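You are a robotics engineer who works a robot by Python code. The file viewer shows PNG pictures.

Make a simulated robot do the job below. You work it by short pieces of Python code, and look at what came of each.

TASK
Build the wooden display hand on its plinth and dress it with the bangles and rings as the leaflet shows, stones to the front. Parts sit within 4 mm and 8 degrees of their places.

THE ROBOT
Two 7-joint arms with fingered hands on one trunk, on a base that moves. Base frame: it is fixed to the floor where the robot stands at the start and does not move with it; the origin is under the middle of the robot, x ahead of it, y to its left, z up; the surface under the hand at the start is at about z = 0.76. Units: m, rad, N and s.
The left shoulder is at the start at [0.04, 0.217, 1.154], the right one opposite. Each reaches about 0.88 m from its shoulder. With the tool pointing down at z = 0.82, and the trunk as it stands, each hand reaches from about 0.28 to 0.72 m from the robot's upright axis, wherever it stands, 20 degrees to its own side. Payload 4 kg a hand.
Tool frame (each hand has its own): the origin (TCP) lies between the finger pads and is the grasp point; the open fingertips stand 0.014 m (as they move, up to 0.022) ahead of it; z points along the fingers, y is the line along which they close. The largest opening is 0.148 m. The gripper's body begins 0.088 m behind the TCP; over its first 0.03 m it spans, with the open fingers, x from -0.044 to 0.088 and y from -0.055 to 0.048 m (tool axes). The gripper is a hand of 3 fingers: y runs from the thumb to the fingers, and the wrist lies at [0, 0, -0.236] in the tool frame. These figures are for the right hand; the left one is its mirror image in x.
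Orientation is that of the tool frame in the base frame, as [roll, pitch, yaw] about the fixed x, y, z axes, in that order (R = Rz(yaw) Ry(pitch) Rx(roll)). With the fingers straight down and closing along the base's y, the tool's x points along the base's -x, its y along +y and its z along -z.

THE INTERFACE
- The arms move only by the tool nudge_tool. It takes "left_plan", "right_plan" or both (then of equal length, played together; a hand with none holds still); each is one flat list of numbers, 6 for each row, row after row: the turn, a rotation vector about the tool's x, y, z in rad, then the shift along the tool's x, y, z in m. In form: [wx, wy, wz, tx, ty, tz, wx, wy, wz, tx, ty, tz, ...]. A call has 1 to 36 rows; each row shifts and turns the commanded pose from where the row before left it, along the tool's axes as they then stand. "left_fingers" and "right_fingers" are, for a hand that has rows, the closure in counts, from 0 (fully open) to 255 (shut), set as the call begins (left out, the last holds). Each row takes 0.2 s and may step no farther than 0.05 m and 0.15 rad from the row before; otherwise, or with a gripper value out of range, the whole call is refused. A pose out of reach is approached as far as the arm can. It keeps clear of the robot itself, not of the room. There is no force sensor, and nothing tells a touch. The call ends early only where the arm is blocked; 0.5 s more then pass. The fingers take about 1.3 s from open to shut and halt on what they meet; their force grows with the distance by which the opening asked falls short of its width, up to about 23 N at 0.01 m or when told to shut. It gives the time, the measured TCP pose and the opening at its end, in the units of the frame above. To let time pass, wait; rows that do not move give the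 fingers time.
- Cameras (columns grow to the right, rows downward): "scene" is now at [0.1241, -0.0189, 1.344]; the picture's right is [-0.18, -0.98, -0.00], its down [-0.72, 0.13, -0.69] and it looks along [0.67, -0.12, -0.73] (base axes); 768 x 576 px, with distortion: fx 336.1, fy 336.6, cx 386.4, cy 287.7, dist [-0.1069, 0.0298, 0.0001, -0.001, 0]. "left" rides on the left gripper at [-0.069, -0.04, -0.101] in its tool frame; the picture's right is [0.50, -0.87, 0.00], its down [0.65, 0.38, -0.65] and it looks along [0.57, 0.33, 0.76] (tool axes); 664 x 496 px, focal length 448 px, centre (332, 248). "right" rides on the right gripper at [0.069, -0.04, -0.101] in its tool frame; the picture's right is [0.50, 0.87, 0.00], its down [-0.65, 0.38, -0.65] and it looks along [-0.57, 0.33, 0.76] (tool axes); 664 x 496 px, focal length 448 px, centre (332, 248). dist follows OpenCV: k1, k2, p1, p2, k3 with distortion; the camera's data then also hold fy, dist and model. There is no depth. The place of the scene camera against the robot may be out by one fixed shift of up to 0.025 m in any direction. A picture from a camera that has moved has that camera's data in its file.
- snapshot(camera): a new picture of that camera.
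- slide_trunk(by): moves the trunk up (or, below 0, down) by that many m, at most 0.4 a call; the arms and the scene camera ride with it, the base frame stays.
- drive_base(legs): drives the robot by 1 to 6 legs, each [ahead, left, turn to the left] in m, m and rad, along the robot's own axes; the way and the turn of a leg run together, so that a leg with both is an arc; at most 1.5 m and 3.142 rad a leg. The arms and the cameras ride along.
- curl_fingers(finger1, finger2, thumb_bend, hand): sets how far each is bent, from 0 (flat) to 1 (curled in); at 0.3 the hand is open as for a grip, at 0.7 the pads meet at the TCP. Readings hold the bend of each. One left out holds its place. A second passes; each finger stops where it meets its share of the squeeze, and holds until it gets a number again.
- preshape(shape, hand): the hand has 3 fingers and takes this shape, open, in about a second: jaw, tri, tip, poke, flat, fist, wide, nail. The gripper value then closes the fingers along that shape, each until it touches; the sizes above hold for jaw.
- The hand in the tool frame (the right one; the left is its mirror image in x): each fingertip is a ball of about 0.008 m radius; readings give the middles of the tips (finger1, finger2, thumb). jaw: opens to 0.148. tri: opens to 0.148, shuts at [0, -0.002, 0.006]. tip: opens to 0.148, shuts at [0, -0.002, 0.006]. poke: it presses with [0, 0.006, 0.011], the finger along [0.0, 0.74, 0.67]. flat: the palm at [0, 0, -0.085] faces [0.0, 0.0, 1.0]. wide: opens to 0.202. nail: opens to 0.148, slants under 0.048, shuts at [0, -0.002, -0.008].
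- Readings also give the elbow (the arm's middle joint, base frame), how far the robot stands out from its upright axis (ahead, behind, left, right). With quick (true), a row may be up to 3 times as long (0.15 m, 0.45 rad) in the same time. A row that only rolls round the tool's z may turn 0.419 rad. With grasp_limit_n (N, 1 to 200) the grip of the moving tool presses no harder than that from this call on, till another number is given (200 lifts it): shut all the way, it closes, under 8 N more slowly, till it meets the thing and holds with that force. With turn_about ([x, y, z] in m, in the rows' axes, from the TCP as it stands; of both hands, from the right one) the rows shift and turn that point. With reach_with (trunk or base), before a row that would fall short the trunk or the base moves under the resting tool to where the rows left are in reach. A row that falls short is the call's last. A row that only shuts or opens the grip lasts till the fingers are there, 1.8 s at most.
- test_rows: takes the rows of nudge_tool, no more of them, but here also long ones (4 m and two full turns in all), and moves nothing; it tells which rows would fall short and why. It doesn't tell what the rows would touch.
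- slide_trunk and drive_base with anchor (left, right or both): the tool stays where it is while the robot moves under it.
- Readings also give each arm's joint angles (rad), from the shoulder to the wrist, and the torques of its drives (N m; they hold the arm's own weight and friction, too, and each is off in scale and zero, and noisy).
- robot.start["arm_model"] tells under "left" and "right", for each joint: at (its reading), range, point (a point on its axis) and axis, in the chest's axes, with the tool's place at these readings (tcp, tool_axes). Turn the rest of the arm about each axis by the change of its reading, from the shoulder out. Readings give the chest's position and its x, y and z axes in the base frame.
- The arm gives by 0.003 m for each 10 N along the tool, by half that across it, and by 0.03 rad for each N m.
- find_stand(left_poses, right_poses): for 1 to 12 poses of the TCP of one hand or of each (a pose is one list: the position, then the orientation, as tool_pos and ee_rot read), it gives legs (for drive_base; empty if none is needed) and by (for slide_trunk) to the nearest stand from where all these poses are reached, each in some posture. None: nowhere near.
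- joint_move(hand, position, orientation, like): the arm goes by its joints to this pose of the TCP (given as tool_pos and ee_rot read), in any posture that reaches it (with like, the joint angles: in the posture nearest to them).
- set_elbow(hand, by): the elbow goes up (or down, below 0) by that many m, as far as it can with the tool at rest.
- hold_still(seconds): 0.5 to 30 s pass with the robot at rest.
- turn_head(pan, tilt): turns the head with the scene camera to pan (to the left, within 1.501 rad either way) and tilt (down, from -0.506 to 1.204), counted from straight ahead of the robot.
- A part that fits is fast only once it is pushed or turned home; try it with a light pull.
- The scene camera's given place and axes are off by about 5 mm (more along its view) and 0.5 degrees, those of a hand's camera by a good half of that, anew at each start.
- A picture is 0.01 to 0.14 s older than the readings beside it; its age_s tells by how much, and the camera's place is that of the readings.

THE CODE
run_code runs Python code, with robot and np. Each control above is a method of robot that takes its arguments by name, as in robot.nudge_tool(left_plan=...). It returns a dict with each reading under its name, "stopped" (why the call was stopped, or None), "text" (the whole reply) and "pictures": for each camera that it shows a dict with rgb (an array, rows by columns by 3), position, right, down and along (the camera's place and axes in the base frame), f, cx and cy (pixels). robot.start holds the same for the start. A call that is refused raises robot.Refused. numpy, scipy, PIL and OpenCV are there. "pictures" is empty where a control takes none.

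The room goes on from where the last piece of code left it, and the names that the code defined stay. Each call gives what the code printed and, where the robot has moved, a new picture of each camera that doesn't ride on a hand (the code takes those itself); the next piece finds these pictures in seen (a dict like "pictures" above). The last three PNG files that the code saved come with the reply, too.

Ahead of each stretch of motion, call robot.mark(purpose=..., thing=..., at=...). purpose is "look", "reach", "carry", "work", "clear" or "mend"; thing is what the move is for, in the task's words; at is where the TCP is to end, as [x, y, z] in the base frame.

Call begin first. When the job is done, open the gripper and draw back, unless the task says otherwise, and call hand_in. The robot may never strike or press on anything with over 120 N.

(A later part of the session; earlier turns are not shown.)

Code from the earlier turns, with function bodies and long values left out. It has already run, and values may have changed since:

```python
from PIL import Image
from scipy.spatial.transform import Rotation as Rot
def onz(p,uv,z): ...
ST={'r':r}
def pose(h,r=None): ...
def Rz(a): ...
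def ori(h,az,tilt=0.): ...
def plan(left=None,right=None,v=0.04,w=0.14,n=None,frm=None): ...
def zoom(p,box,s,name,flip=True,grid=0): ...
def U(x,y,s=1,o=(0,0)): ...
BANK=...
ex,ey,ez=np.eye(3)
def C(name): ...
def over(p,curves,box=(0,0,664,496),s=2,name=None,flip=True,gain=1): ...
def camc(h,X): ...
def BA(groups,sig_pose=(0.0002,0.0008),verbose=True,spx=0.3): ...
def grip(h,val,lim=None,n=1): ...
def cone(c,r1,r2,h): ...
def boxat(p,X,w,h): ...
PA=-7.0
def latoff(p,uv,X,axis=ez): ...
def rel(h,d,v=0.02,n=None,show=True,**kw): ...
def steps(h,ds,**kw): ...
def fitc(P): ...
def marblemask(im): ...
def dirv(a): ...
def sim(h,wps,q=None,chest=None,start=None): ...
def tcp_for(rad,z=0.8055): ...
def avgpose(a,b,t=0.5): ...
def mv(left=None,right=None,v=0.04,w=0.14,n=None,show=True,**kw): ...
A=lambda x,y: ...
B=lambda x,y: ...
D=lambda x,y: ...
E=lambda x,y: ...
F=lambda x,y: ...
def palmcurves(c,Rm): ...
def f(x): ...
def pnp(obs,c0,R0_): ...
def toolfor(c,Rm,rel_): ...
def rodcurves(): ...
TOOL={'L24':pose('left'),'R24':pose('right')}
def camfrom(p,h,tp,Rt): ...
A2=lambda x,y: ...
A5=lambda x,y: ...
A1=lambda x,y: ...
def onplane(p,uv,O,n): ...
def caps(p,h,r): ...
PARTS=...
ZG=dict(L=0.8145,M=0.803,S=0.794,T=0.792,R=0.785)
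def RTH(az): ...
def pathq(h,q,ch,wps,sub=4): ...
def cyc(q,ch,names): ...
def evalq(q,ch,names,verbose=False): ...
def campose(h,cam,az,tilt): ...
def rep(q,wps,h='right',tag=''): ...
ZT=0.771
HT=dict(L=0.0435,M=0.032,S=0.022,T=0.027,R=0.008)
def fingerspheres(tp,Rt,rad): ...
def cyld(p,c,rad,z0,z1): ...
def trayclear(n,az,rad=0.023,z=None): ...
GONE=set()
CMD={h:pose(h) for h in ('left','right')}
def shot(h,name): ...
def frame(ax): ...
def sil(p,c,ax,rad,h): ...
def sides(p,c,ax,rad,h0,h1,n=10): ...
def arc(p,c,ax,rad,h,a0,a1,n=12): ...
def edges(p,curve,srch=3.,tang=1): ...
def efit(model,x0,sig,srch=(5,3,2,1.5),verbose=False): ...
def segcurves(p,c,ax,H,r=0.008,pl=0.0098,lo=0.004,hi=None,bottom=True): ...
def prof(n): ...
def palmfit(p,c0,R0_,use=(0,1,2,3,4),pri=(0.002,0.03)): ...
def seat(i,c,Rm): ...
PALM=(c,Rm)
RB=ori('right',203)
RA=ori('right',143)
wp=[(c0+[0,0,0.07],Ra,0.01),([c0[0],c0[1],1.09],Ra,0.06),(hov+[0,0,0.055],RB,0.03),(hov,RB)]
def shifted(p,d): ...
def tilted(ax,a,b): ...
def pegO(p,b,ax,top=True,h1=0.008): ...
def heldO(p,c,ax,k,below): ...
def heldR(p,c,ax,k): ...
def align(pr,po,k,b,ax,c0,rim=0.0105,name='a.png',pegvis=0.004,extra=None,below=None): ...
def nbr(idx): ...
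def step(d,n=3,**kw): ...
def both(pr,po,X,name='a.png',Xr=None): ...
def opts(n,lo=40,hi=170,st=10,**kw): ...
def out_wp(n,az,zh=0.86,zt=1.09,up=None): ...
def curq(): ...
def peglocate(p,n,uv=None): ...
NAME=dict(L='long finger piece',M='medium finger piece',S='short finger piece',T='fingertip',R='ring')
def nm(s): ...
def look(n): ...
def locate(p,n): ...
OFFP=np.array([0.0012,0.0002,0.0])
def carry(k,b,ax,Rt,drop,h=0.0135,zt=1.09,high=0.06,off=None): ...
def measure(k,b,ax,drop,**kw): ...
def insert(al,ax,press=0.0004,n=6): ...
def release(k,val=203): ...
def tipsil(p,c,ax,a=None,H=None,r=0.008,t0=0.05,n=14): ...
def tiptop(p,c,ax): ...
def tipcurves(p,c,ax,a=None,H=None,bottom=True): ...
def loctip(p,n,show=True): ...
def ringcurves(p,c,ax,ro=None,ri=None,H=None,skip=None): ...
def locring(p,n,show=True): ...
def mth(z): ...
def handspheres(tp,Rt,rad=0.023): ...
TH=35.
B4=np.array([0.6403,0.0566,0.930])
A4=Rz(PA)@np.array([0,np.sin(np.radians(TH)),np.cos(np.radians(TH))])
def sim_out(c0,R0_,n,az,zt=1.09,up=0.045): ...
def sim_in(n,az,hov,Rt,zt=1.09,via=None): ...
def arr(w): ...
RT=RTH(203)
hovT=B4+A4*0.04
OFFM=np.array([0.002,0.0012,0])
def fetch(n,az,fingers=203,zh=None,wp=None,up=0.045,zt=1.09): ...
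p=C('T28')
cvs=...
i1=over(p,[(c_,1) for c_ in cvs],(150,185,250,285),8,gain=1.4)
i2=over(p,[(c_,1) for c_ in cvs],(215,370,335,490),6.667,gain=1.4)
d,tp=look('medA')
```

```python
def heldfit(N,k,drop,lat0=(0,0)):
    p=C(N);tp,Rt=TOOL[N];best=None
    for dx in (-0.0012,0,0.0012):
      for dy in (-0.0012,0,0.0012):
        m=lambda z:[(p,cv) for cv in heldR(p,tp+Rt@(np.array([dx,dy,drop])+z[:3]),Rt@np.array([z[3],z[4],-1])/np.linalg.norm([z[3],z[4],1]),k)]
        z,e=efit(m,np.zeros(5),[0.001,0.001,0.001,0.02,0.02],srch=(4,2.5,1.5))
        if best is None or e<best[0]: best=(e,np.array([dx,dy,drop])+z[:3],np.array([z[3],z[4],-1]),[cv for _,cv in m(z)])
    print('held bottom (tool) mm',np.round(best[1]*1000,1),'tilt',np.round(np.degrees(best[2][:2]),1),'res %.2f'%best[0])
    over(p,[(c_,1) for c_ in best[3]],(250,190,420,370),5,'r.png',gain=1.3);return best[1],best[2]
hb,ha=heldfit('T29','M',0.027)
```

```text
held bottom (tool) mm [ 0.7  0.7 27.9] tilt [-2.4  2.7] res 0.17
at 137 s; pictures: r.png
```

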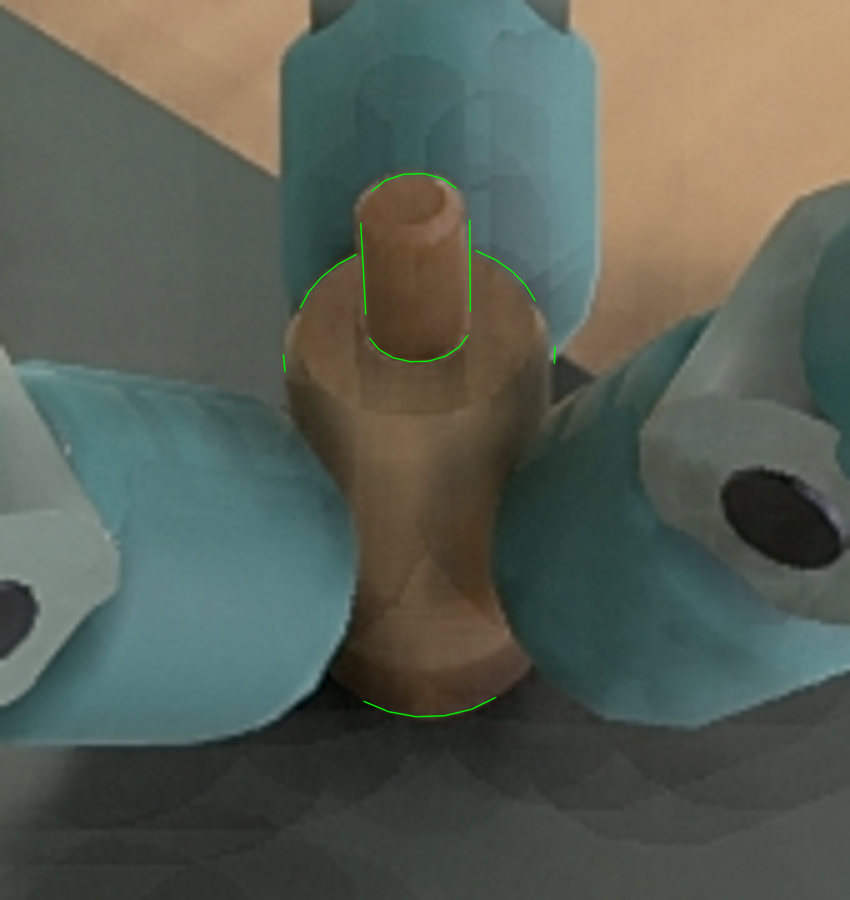

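```python
STACK={0:[],1:['L'],2:['L'],3:['L'],4:[]}
def topof(i):
    b,ax=(B4,A4) if i==4 else seat(i,*PALM)
    return b+ax*sum(HT[k] for k in STACK[i]),ax
def segd(c,a,b):
    v=b-a;t=np.clip((c-a)@v/(v@v+1e-12),0,1);return np.linalg.norm(c-a-t*v)
def cyl3(c,b,ax,H,r):
    h=(c-b)@ax;rad=np.linalg.norm(c-b-h*ax);dh=max(-h,h-H,0);dr=max(rad-r,0)
    return np.hypot(dh,dr) if (dh>0 or dr>0) else -min(r-rad,h,H-h)
def dispclear(tp,Rt,rad=0.016,skip=None,held=None):
    S=handspheres(tp,Rt,rad);best=(1,'')
    if held: S=S+[(tp+Rt[:,2]*(held-0.008),0.008)]
    for i in range(5):
        if i==skip: continue
        b,ax=(B4,A4) if i==4 else seat(i,*PALM);H=sum(HT[k] for k in STACK[i])
        for c,s in S:
            d=min(cyl3(c,b-ax*0.03,ax,0.03,0.0105),cyl3(c,b,ax,max(H,1e-4),0.008),cyl3(c,b,ax,H+(0 if STACK[i][-1:]==['T'] else 0.0098),0.003))-s
            best=min(best,(round(float(d),4),i))
    return best
def pathposes(wp,**kw):
    pl,n=plan(None,wp,kw.get('v',0.04),kw.get('w',0.14),kw.get('n'),frm=CMD);rows=np.array(pl['right_plan']).reshape(-1,6);p,Rm=CMD['right'];out=[]
    for r_ in rows:
        for f in (0.5,1.0): out.append((p+Rm@r_[3:]*f,Rm@Rot.from_rotvec(r_[:3]*f).as_matrix()))
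        p,Rm=out[-1]
    return out
def sweep(wp,rad=0.016,skip=None,held=None):
    PP=pathposes(wp);lp,lR=pose('left');LT=[lp+lR@np.array(t) for t in ST['r']['left_fingertips']]
    print('rows',len(PP)//2,'display',min(dispclear(p,Rm,rad,skip,held) for p,Rm in PP),'left %.3f'%min(np.linalg.norm(c-t)-s-0.012 for p,Rm in PP for c,s in handspheres(p,Rm,rad) for t in LT))
def thumbwp(b,drop,h=0.0135,zt=1.09,off=OFFP):
    c0,R0_=CMD['right'];RT=RTH(203);hov=b+A4*(h+drop)+off
    Rh=Rot.from_rotvec(0.35*Rot.from_matrix(RT@RB.T).as_rotvec()).as_matrix()@RB
    return [(c0+[0,0,0.065],R0_,0.01),([c0[0],c0[1],zt],R0_,0.06),([0.70,0.075,zt],Rh,0.05),(hov+A4*0.055,RT,0.025),(hov,RT)]
GONE.add('medA');drop=0.027
wp=thumbwp(B4,drop);sweep(wp,skip=4,held=drop);rep(curq(),wp,tag='pred')
```

```text
rows 24 display (0.0107, 3) left 0.041
Traceback (most recent call last):
  File "code100", line 34, in <module>
    wp=thumbwp(B4,drop);sweep(wp,skip=4,held=drop);rep(curq(),wp,tag='pred')
                                                   ~~~^^^^^^^^^^^^^^^^^^^^^^
  File "code70", line 4, in rep
    print(tag,'q',np.round(qs[-1],2),'el',np.round(P[-1][3],3),'leaf %.3f'%min(leafclear(a) for a in P),'marg',np.round(np.min([margin(h,a) for a in qs],0),2),'err %.4f'%e);return qs[-1]
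                                                                           ~~~^^^^^^^^^^^^^^^^^^^^^^^^^
  File "code70", line 4, in <genexpr>
    print(tag,'q',np.round(qs[-1],2),'el',np.round(P[-1][3],3),'leaf %.3f'%min(leafclear(a) for a in P),'marg',np.round(np.min([margin(h,a) for a in qs],0),2),'err %.4f'%e);return qs[-1]
                                                                               ~~~~~~~~~^^^
  File "code12", line 7, in leafclear
    def leafclear(pts): return min(segd(pts[3],pts[5],LT0,LT1),segd(pts[1],pts[3],LT0,LT1))
                                   ~~~~^^^^^^^^^^^^^^^^^^^^^^^
TypeError: segd() takes 3 positional arguments but 4 were given
at 137 s; pictures: none, as the robot has not moved
```

```python
def segd(p0,p1,q0,q1):
    P=p0+np.linspace(0,1,60)[:,None]*(p1-p0);v=np.array(q1)-q0;t=np.clip((P-q0)@v/(v@v),0,1);return float(np.linalg.norm(P-q0-t[:,None]*v,axis=1).min())
rep(curq(),wp,tag='pred')
robot.mark(purpose="carry", thing="medium finger piece (thumb)", at=[float(v) for v in B4+A4*drop])
r=mv(right=wp)
al=measure('M',B4,A4,drop)
```

```text
pred q [ 1.44  0.42 -1.75  1.12 -2.43  2.47 -0.78] el [ 0.646 -0.056  1.227] leaf 0.112 marg [1.36 0.76 0.77 0.81 0.38 0.33 2.12] err 0.0000
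t=143.4 n=24 right p=[0.6418 0.0783 0.9637] err mm [-2.5 -1.6  0.5] mrad [ 5. -1. -3.] w=0.0109 q=[ 1.46  0.44 -1.78  1.18 -2.36  2.42 -0.7 ] el=[ 0.65  -0.061  1.235]
offset mm [-1.25 -0.46  0.43] bottom over seat 13.5 tilt deg [-1.8 -1.5  1.1] seat shift [1.1 0.6 0.8] cam [0.8 2.5 1.2] res 0.24
drop 0.0247 cmd offset [ 2.4  0.7 -0.4]
at 143 s; pictures: scene, a.png
```

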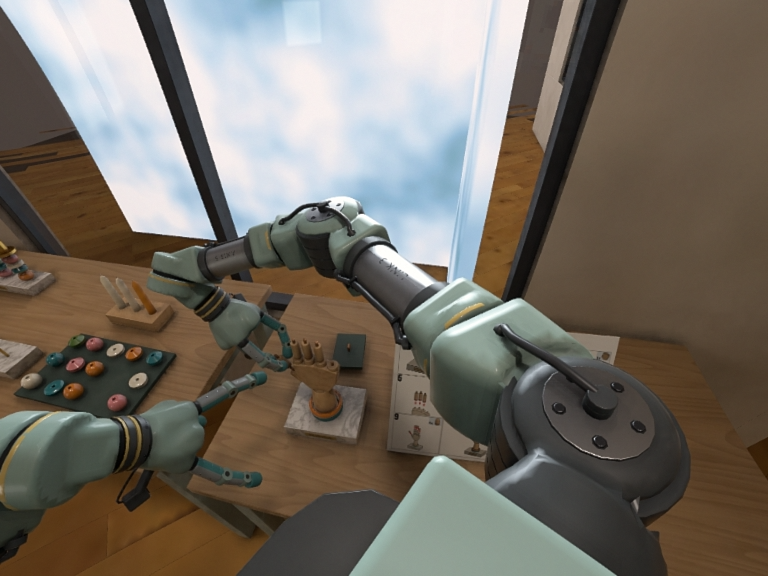

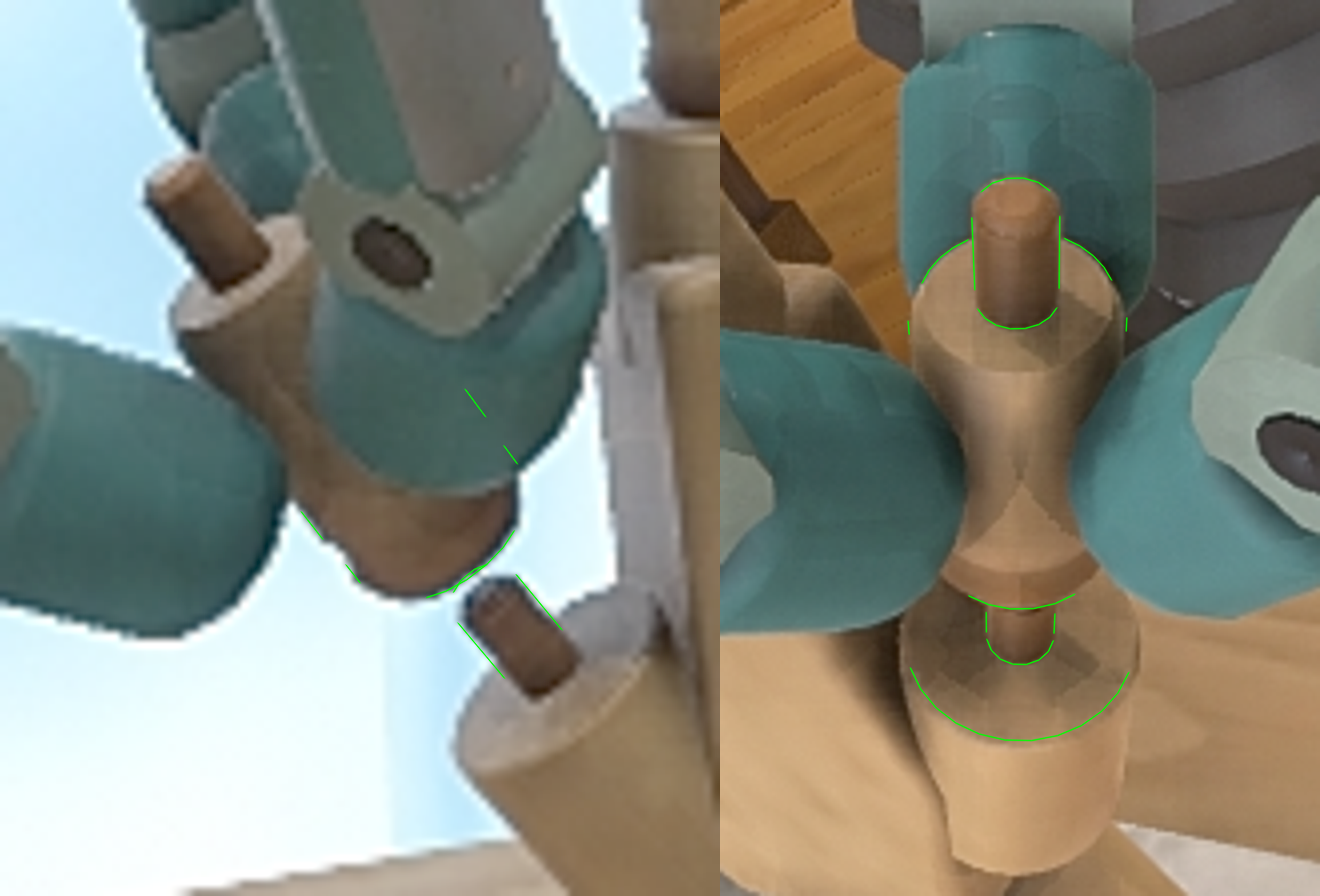

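```python
def fingerchain(tp,Rt,rad):
    S=fingerspheres(tp,Rt,rad)
    for a_ in (30,150,270):
        d=dirv(a_)
        for t in np.linspace(0,1,6): S.append((tp+Rt@(((rad+0.023)*(1-t)+0.06*t)*d+[0,0,-0.017*(1-t)-0.045*t]),0.0115))
    return S
def hidden(p,X,S,pad=0.0006):
    o=p['position'];v=X-o;L=np.linalg.norm(v,axis=1);u=v/L[:,None];h=np.zeros(len(X),bool)
    for c,s in S:
        t=u@(c-o);d=np.linalg.norm(c-o-t[:,None]*u,axis=1);h|=(d<s+pad)&(t<L+0.002)
    return h
def hiddencyl(p,X,c,ax,H,r):
    o=p['position'];out=np.zeros(len(X),bool)
    for i,x in enumerate(X):
        u=o-x;u/=np.linalg.norm(u);P=x+np.linspace(0.0015,0.09,120)[:,None]*u;h=(P-c)@ax;rad=np.linalg.norm(P-c-h[:,None]*ax,axis=1)
        out[i]=np.any((h>0)&(h<H)&(rad<np.minimum(r,0.0056+h*1.0)))
    return out
def runs(mask):
    out=[];cur=[]
    for i,v in enumerate(mask):
        if v: cur.append(i)
        if (not v or i==len(mask)-1):
            if len(cur)>=3: out.append(cur)
            cur=[]
    return out
def piececurves(p,c,ax,k,obs):
    H=HT[k];e=np.degrees(np.arcsin(((p['position']-c)@ax)/np.linalg.norm(p['position']-c)))
    if k=='T': cv=[tipsil(p,c,ax,n=20)]+sides(p,c,ax,0.0079,0.007,0.011,4)
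    else:
        cv=sides(p,c,ax,0.0078,0.008,H-0.0015,12)+sides(p,c,ax,0.003,H+0.001,H+0.0083,5)+[arc(p,c,ax,0.0027 if e>10 else 0.002,H+(0.0093 if e>10 else 0.0099),120,240,6)]
        if e>15: cv+=[arc(p,c,ax,0.0071,H-0.0003,105,150,5),arc(p,c,ax,0.0071,H-0.0003,210,255,5),arc(p,c,ax,0.003,H,-70,70,8)]
    if e>35: cv+=[arc(p,c,ax,0.0075,0.001,-60,60,14)]
    else: cv+=sides(p,c,ax,0.0076,0.003,0.005,4)+[arc(p,c,ax,0.0056+0.0009*max(0,e)/25,0.0003*max(0,e)/25,-50,50,8)]
    return cv
def seatcurves(p,b,ax,rim):
    e=np.degrees(np.arcsin(((p['position']-b)@ax)/np.linalg.norm(p['position']-b)))
    cv=sides(p,b,ax,0.003,0.001,0.008,8)
    if e<35: cv+=[arc(p,b,ax,0.002+0.0007*max(0,e)/35,0.0099-0.0005*max(0,e)/35,120,240,5)]
    if e>10: cv+=[arc(p,b,ax,0.003,0,-80,80,8),arc(p,b,ax,rim-0.0003,0,-80,80,14)]
    if e<35: cv+=sides(p,b,ax,rim if rim>0.009 else 0.0078,-0.009,-0.002,5)
    return cv
def align2(k,b,ax,c0,a0=None,rim=0.0105,name='a.png',extra=None,rad=0.0125,pics=None,tool=None):
    pr,po=pics or ST['pics'];tp,Rt=tool or ST['tool'];shifted(pr,0);a0=ax if a0 is None else a0;S=fingerchain(tp,Rt,rad+0.0005)
    def full(z):
        c=c0+z[:3];a=tilted(a0,z[3],z[4]);bb=b+z[5:8];q=dict(pr);q['position']=pr['position']+z[8:11]
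        return [(po,cv,0) for cv in piececurves(po,c,a,k,1)]+[(po,cv,1) for cv in seatcurves(po,bb,ax,rim)]+[(q,cv,0) for cv in piececurves(q,c,a,k,0)]+[(q,cv,1) for cv in seatcurves(q,bb,ax,rim)+(extra(q,z[5:8]) if extra else [])]
    z=np.zeros(11);sig=[0.003]*3+[0.04]*2+[0.0007]*3+[0.001]*3
    for it in range(2):
        F=full(z);sel=[]
        for j,(p_,cv,t) in enumerate(F):
            S_=[(c_+z[8:11],s) for c_,s in S] if p_ is not po else [(c_+z[8:11],s) for c_,s in S]
            h=hidden(p_,cv,S_)
            if t: h|=hiddencyl(p_,cv,c0+z[:3],a0,HT[k],0.0083)
            sel+=[(j,ix) for ix in runs(~h)]
        def m(zz):
            F=full(zz);return [(F[j][0],F[j][1][ix]) for j,ix in sel]
        z,e=efit(m,np.zeros(11),sig,srch=(6,4,2.5,1.5,1.5))
    c=c0+z[:3];a=tilted(a0,z[3],z[4]);bb=b+z[5:8];d=c-bb;hgt=d@ax;lat=d-hgt*ax
    print('offset mm',np.round(lat*1000,2),'bottom over seat %.1f'%(hgt*1000),'tilt deg',np.round(np.degrees(a-ax),1),'seat shift',np.round(z[5:8]*1000,1),'cam',np.round(z[8:]*1000,1),'res %.2f'%e)
    M=m(z);q=M[-1][0];mid=bb+ax*0.02
    i1=over(po,[(cv,1) for p_,cv in M if p_ is po],boxat(po,mid+ax*0.005,90,112),8,gain=1.5);i2=over(q,[(cv,1) for p_,cv in M if p_ is not po],boxat(q,c+ax*0.010,150,224),4,gain=1.2)
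    if name: Image.fromarray(np.hstack([i1,i2])).save(name)
    return dict(c=c,a=a,b=bb,lat=lat,h=hgt)
def measure2(k,b,ax,drop,**kw):
    N=nm('H');pr=shot('right',N);po=shot('left',nm('O'));tp,Rt=TOOL[N];ST['pics']=(pr,po);ST['tool']=(tp,Rt)
    al=align2(k,b,ax,tp+Rt[:,2]*drop,**kw);print('drop %.4f'%((al['c']-tp)@Rt[:,2]),'cmd offset',np.round((CMD['right'][0]-al['lat']-ax*(al['h']+drop)-b)*1000,1));return al
al=measure2('M',B4,A4,0.026)
```

```text
offset mm [-0.96 -0.54  0.46] bottom over seat 14.9 tilt deg [-1.7 -1.3  1. ] seat shift [ 0.8 -0.1 -0.2] cam [0.8 2.7 1.4] res 0.26
drop 0.0244 cmd offset [ 2.1  0.5 -0.8]
at 143 s; pictures: a.png
```

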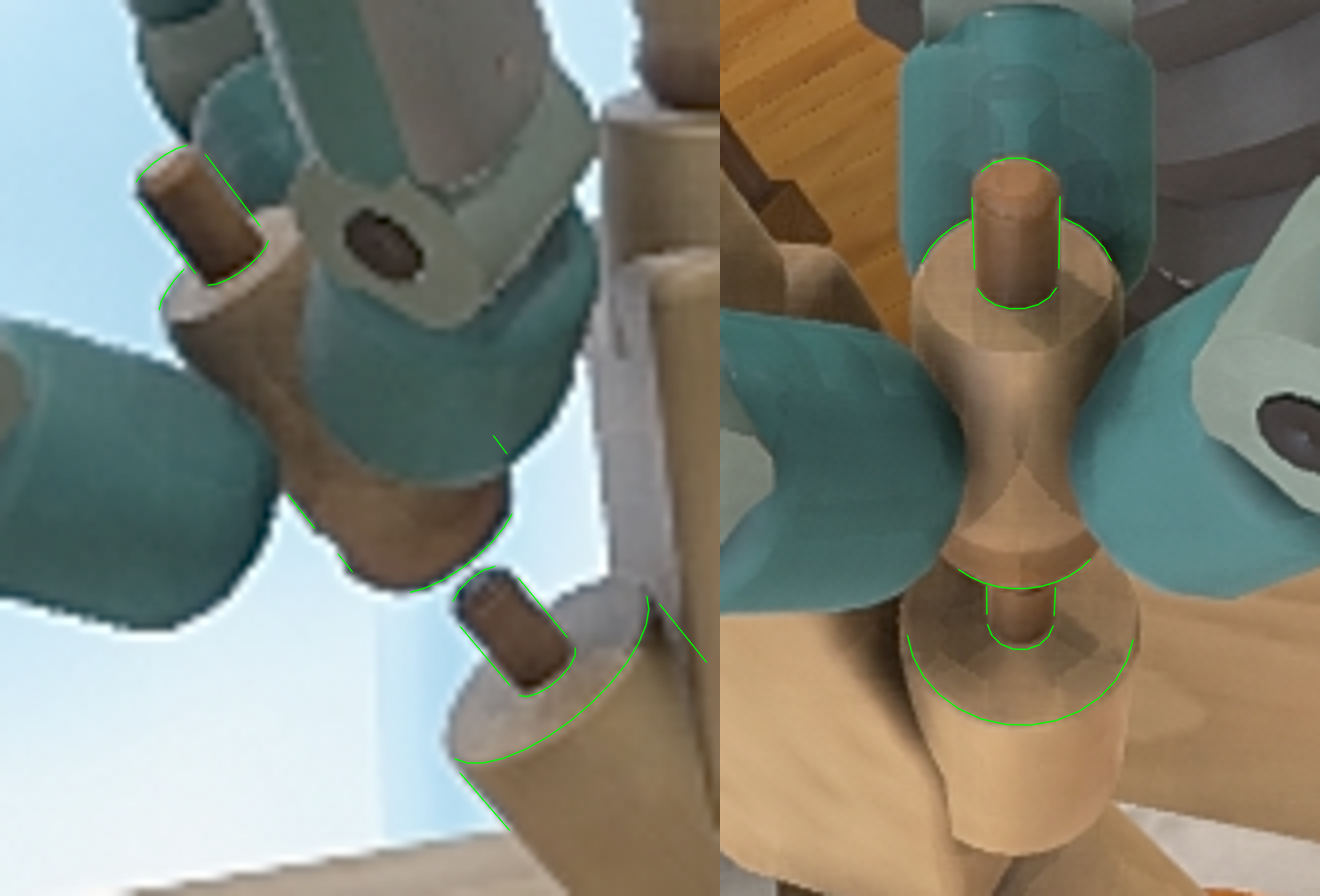

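```python
r=insert(al,A4,press=0.0005)
```

```text
t=145.1 n=6 right p=[0.6437 0.0727 0.9499] err mm [-0.5  1.1 -0.2] mrad [ 5. -1. -3.] w=0.0109 q=[ 1.44  0.46 -1.77  1.19 -2.36  2.39 -0.68] el=[ 0.651 -0.067  1.224]
dtorque [-1.4 -1.  -1.1  0.1  0.  -0.  -0. ]
at 145 s; pictures: scene, a.png
```

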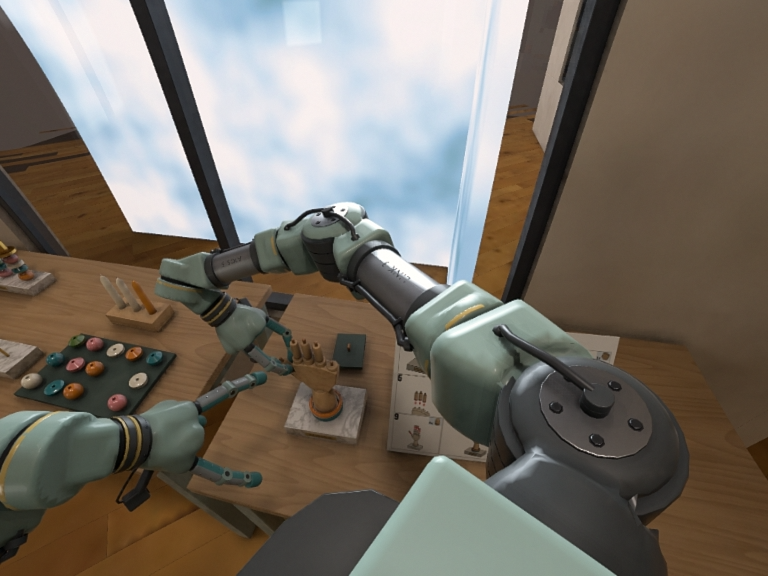

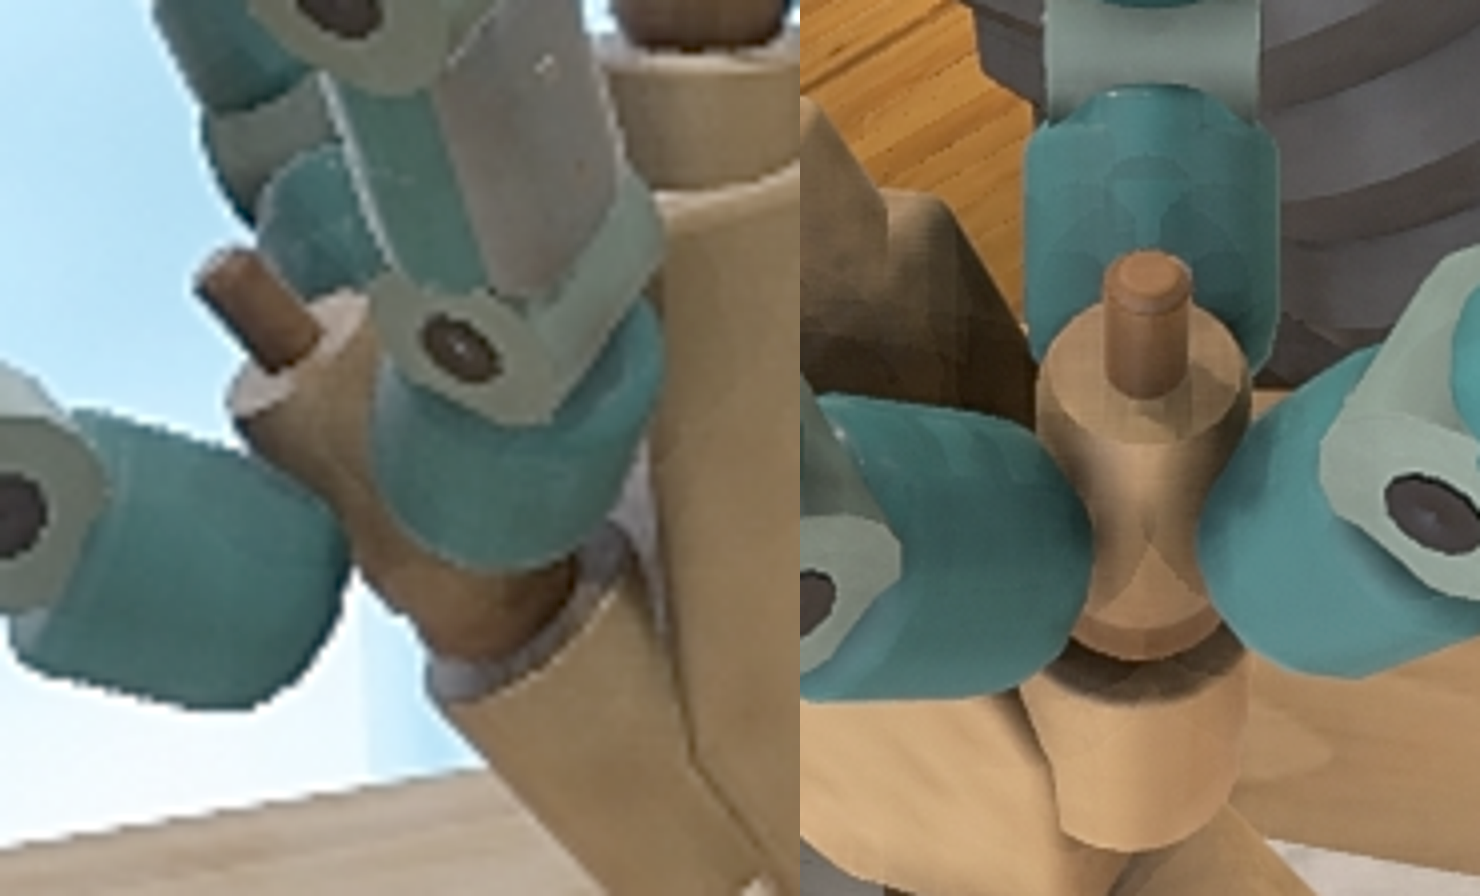

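```python
r=release('M',212);STACK[4]=['M']
pr=shot('right',nm('H'));po=shot('left',nm('O'));both(pr,po,B4+A4*0.018)
def thumbout(n,az,zt=1.09,zh=None):
    x,y,k=PARTS[n];c0,RT=CMD['right'];Ra=ori('right',az)
    Rh=Rot.from_rotvec(0.35*Rot.from_matrix(RT@RB.T).as_rotvec()).as_matrix()@RB
    return [(c0+A4*0.065,RT,0.02),([0.70,0.075,zt],Rh,0.05),([x,y,zt],Ra,0.06),([x,y,zh or ZG[k]],Ra)]
opts('med4',55,80,5);opts('med4',175,200,5)
b0,a0=seat(0,*PALM)
for az in (65,185):
    wp=thumbout('med4',az);sweep(wp,rad=0.023,skip=4);q=rep(curq(),wp,tag=str(az))
    q=rep(q,arr(sim_in('med4',az,b0+[0,0,0.04],RA)),tag='  little')
```

```text
t 146.3 None right p [0.6424, 0.0722, 0.95] w 0.0246 [[0.0175, 0.0099, 0.0068], [-0.0167, 0.0098, 0.0056], [0.0, -0.0198, 0.0058]]
med4 [(55, 6.9, 'med3'), (60, 9.7, 'med3'), (65, 11.7, 'red'), (70, 9.3, 'tipE'), (75, 6.7, 'tipE')]
med4 [(175, 6.9, 'med3'), (180, 9.7, 'med3'), (185, 11.7, 'red'), (190, 9.3, 'tipE'), (195, 6.7, 'tipE')]
rows 31 display (0.0081, 3) left 0.042
65 q [ 0.84  1.28 -1.5   0.91 -1.61  1.12  1.11] el [ 0.674 -0.379  1.191] leaf 0.133 marg [1.33 0.77 0.72 0.87 0.44 0.4  1.83] err 0.0000
  little q [ 1.25  1.1  -1.28  2.14 -2.37  2.02  0.87] el [ 0.702 -0.294  1.225] leaf 0.133 marg [1.52 1.   1.07 0.36 0.49 0.64 1.83] err 0.0000
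rows 25 display (0.0081, 3) left 0.042
185 q [ 1.04  1.28 -1.84  0.91 -1.43  1.03 -0.99] el [ 0.681 -0.37   1.204] leaf 0.141 marg [1.26 0.77 0.72 0.87 0.5  0.4  1.84] err 0.0000
  little q [ 1.4   1.11 -1.48  2.14 -2.28  1.89  0.94] el [ 0.705 -0.294  1.249] leaf 0.141 marg [1.24 1.   0.72 0.36 0.52 0.72 1.82] err 0.0000
at 146 s; pictures: scene, a.png
```

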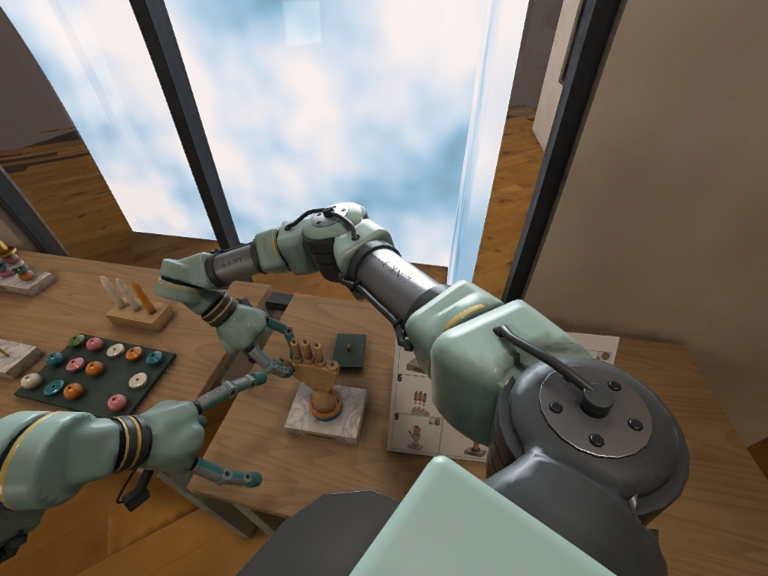

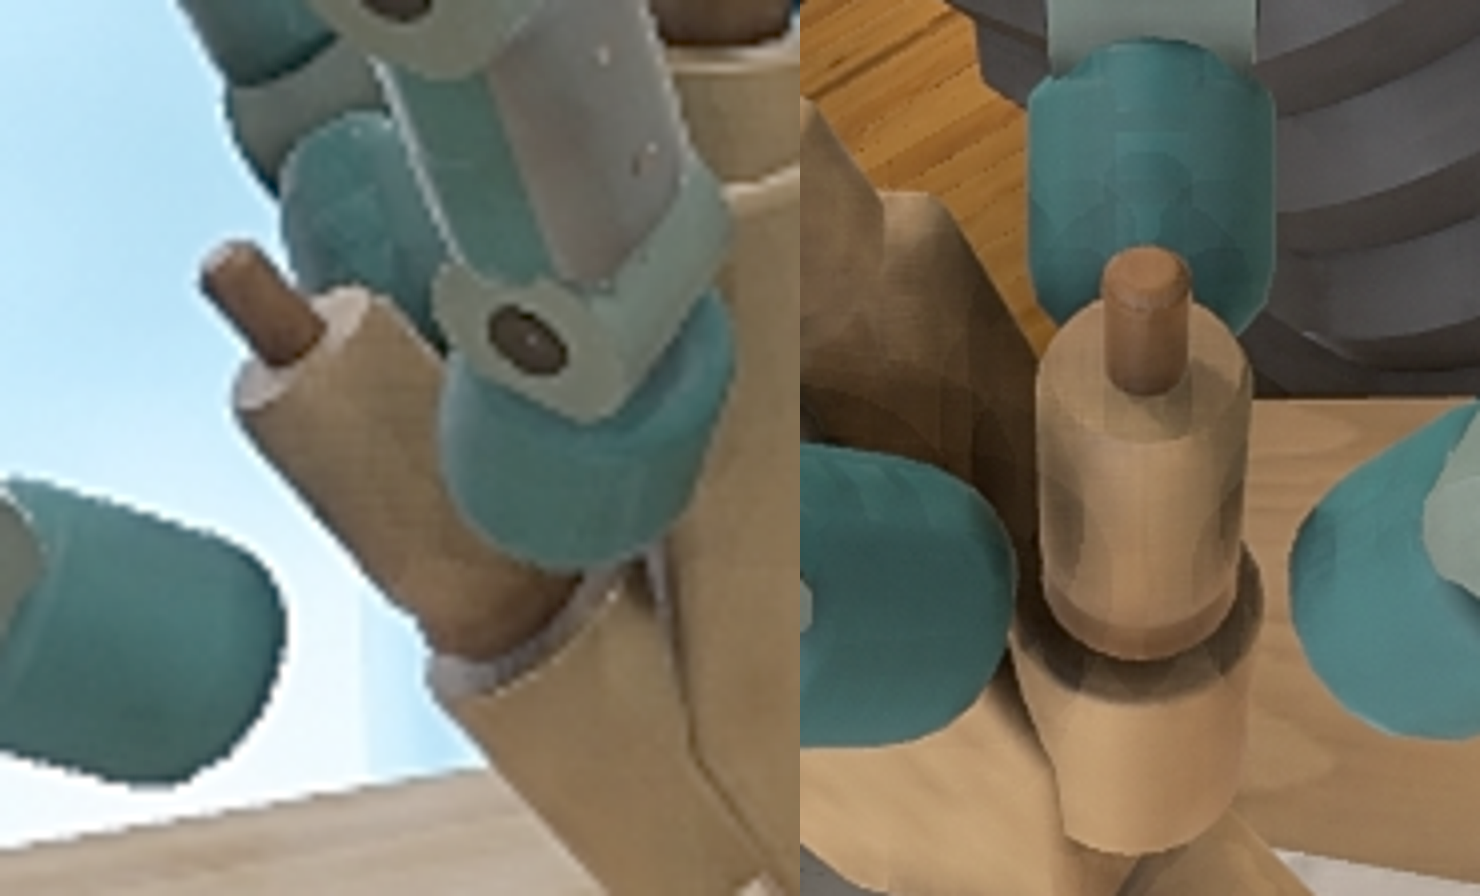

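```python
OFFM=np.array([0.0012,0.0006,0])
d,tp=fetch('med4',185,fingers=204,wp=thumbout('med4',185))
p=C(list(BANK)[-1]);zoom(p,(0,0,664,496),2,'f.png')
```

```text
pred q [ 1.04  1.27 -1.83  0.9  -1.43  1.04 -0.99] el [ 0.681 -0.368  1.203] leaf 0.141 marg [1.26 0.77 0.72 0.86 0.5  0.4  1.84] err 0.0000
t=152.4 n=25 right p=[ 0.8946 -0.3041  0.7987] err mm [-1.4 -1.1 -2.3] mrad [4. 2. 0.] w=0.0288 q=[ 1.03  1.3  -1.8   0.94 -1.47  1.03 -0.96] el=[ 0.677 -0.38   1.204]
med4 [ 0.8954 -0.3053 -0.0007] res 0.30
T38 part minus grip mm [ 1.1 -1. ] tcp z 0.7986
at 152 s; pictures: scene, r.png, f.png
```

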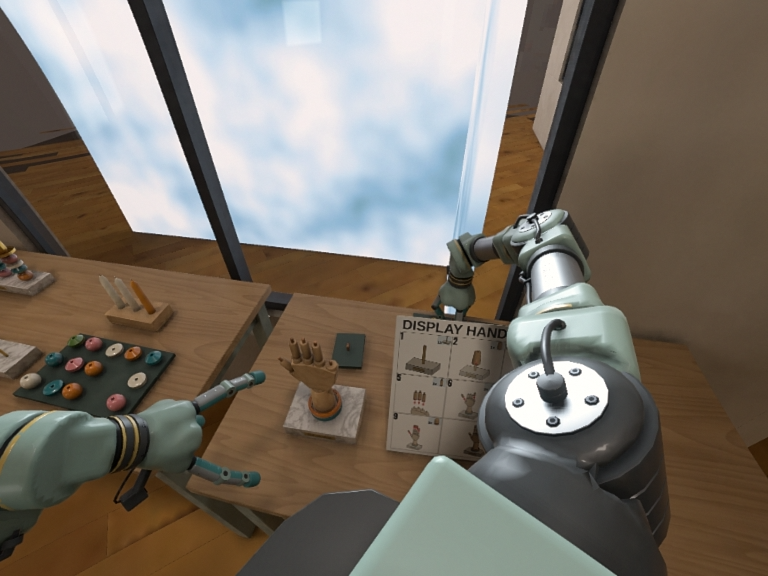

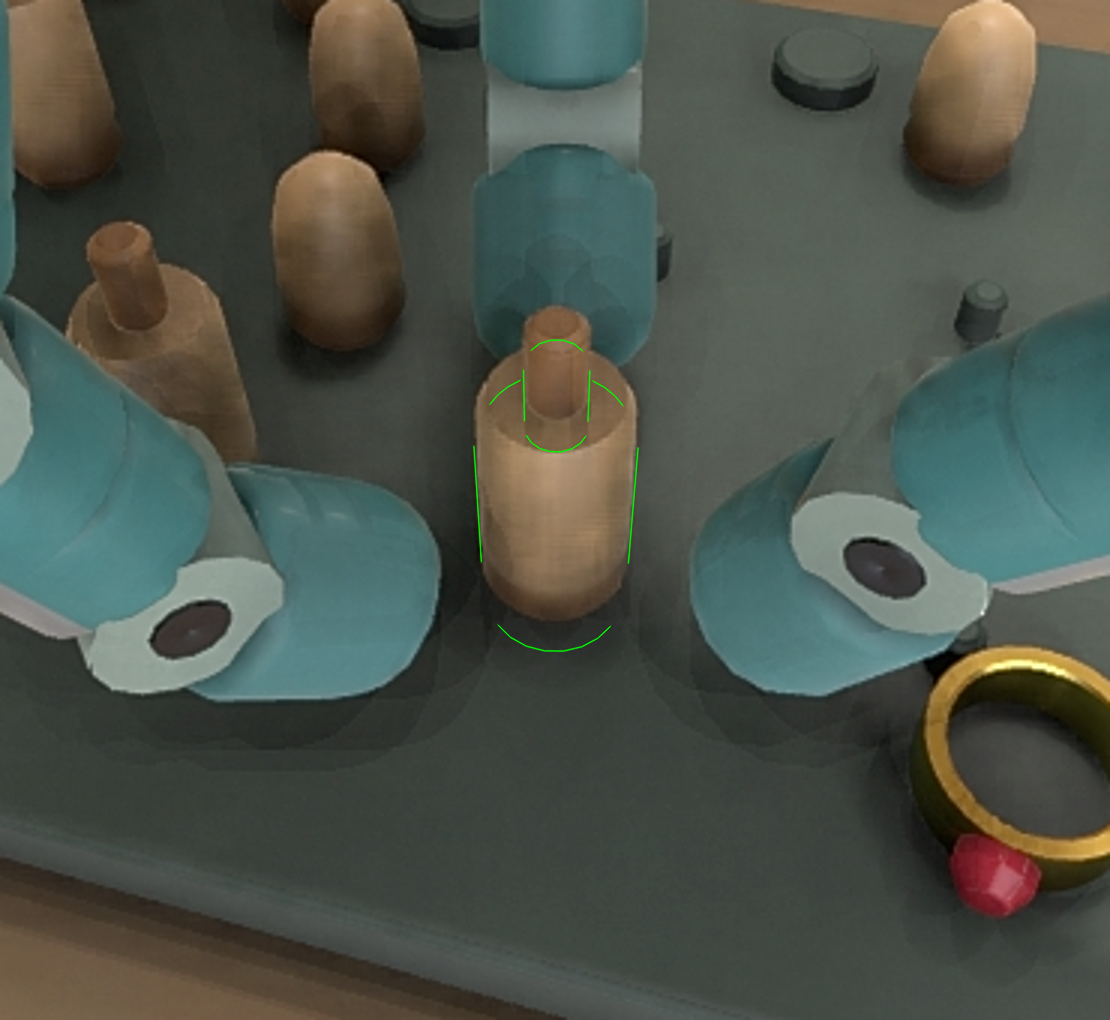

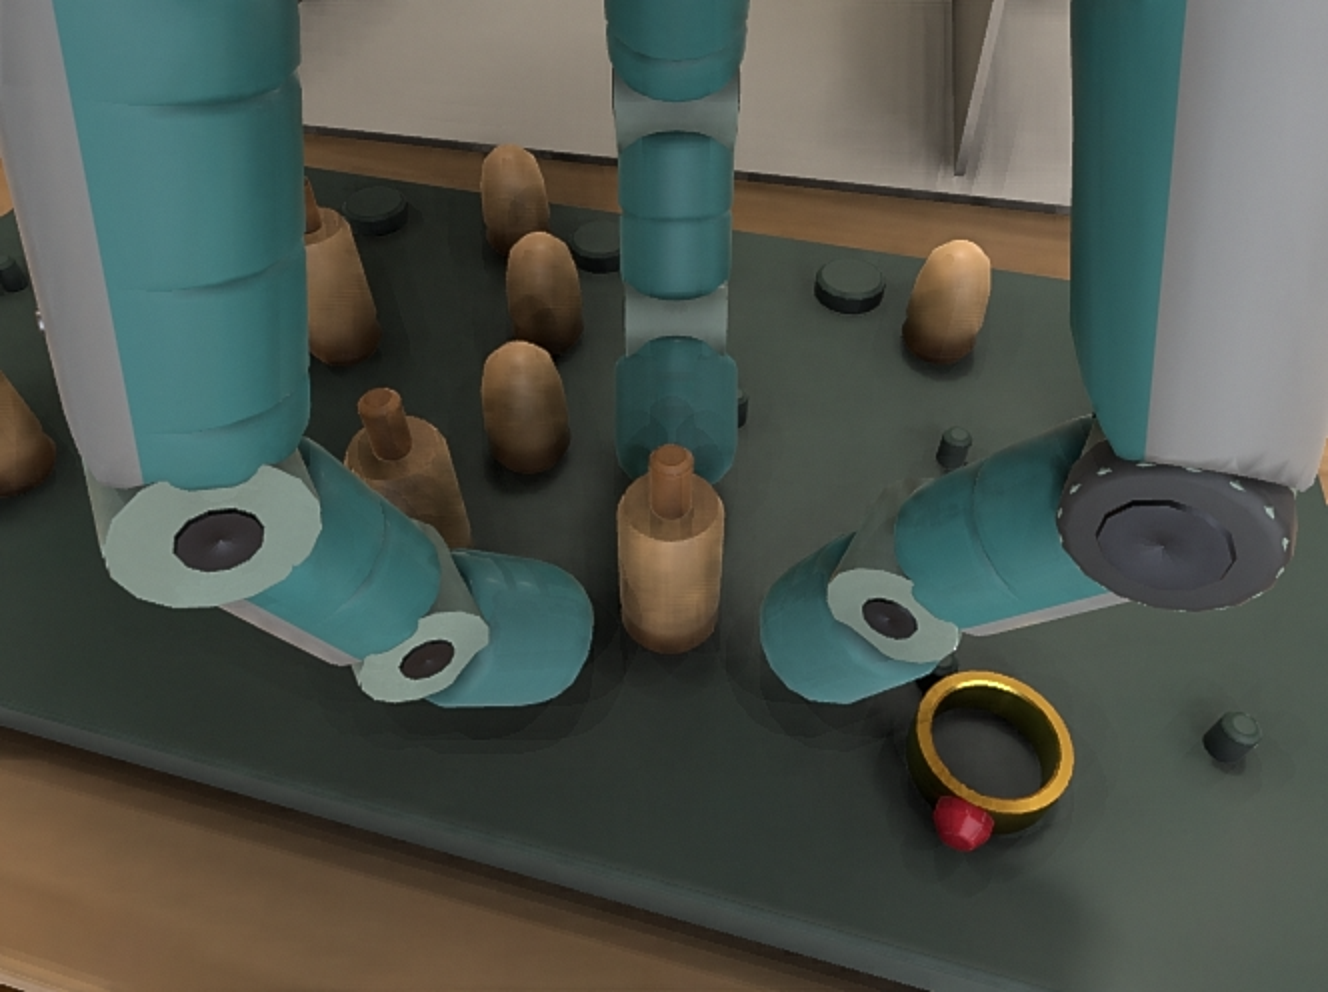

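```python
def score(M):
    s=0;n=0
    for p_,cv in M:
        uv,nn,off,b=edges(p_,cv,1.5);s+=np.sum(np.minimum(b,2.0)*np.exp(-off**2/0.7));n+=len(b)
    return s/n
def multiloc(p,n,curves,show=True):
    x,y,k=PARTS[n];v=np.array([x,y])-p['position'][:2];v/=np.linalg.norm(v);l=np.array([-v[1],v[0]]);best=None
    m=lambda z:[(p,cv) for cv in curves(np.array([z[0],z[1],ZT+z[2]]))]
    for a in (-0.004,-0.002,0,0.002,0.004):
        for b in (-0.0015,0.0015):
            s=np.array([x,y])+a*v+b*l;z,e=efit(m,[s[0],s[1],0],[0.002,0.002,0.0004],srch=(4,2,1.5));sc=score(m(z))
            if best is None or sc>best[0]: best=(sc,z,e)
    if show: print(n,best[1],'res %.2f score %.2f'%(best[2],best[0]))
    return best[1],[cv for _,cv in m(best[1])]
def locate(p,n): return multiloc(p,n,lambda c:segcurves(p,c,ez,HT[PARTS[n][2]],lo=0.008))
def loctip(p,n): return multiloc(p,n,lambda c:tipcurves(p,c,ez))
def locring(p,n): return multiloc(p,n,lambda c:ringcurves(p,c,ez))
import time;t0=time.time()
d,tp=look('med4');print(time.time()-t0)
p=C('T38');cvs=[]
for n in ['tipA','tipC','tipD','tipE']: print(PARTS[n]);z,cv=loctip(p,n);cvs+=cv
z,cv=locring(p,'red');cvs+=cv
over(p,[(c_,1) for c_ in cvs],(150,50,560,440),3,'f.png',gain=1.2)
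X=onz(p,U(962,824,2),ZT+0.004);v=X[:2]-z[:2];print(np.hypot(*v),np.degrees(np.arctan2(v[1],v[0])));print(onz(p,U(1238,724,2),ZT+0.006))
```

```text
med4 [ 0.8923 -0.3056  0.0005] res 0.31 score 1.12
T39 part minus grip mm [-1.9 -1.2] tcp z 0.7986
4.4095306396484375
(0.8181, -0.2517, 'T')
tipA [ 0.8149 -0.2527  0.0003] res 0.27 score 1.08
(0.7893, -0.3532, 'T')
tipC [ 0.7844 -0.3522  0.0004] res 0.27 score 0.85
(0.8222, -0.3367, 'T')
tipD [ 0.8191 -0.339   0.0001] res 0.24 score 0.86
(0.8569, -0.3362, 'T')
tipE [ 0.8544 -0.3365  0.0002] res 0.30 score 0.85
red [ 0.9135 -0.2569  0.0001] res 0.22 score 1.31
0.012392645549726411 -23.812185213890853
[ 0.9069 -0.2199  0.777 ]
at 152 s; pictures: r.png, f.png
```

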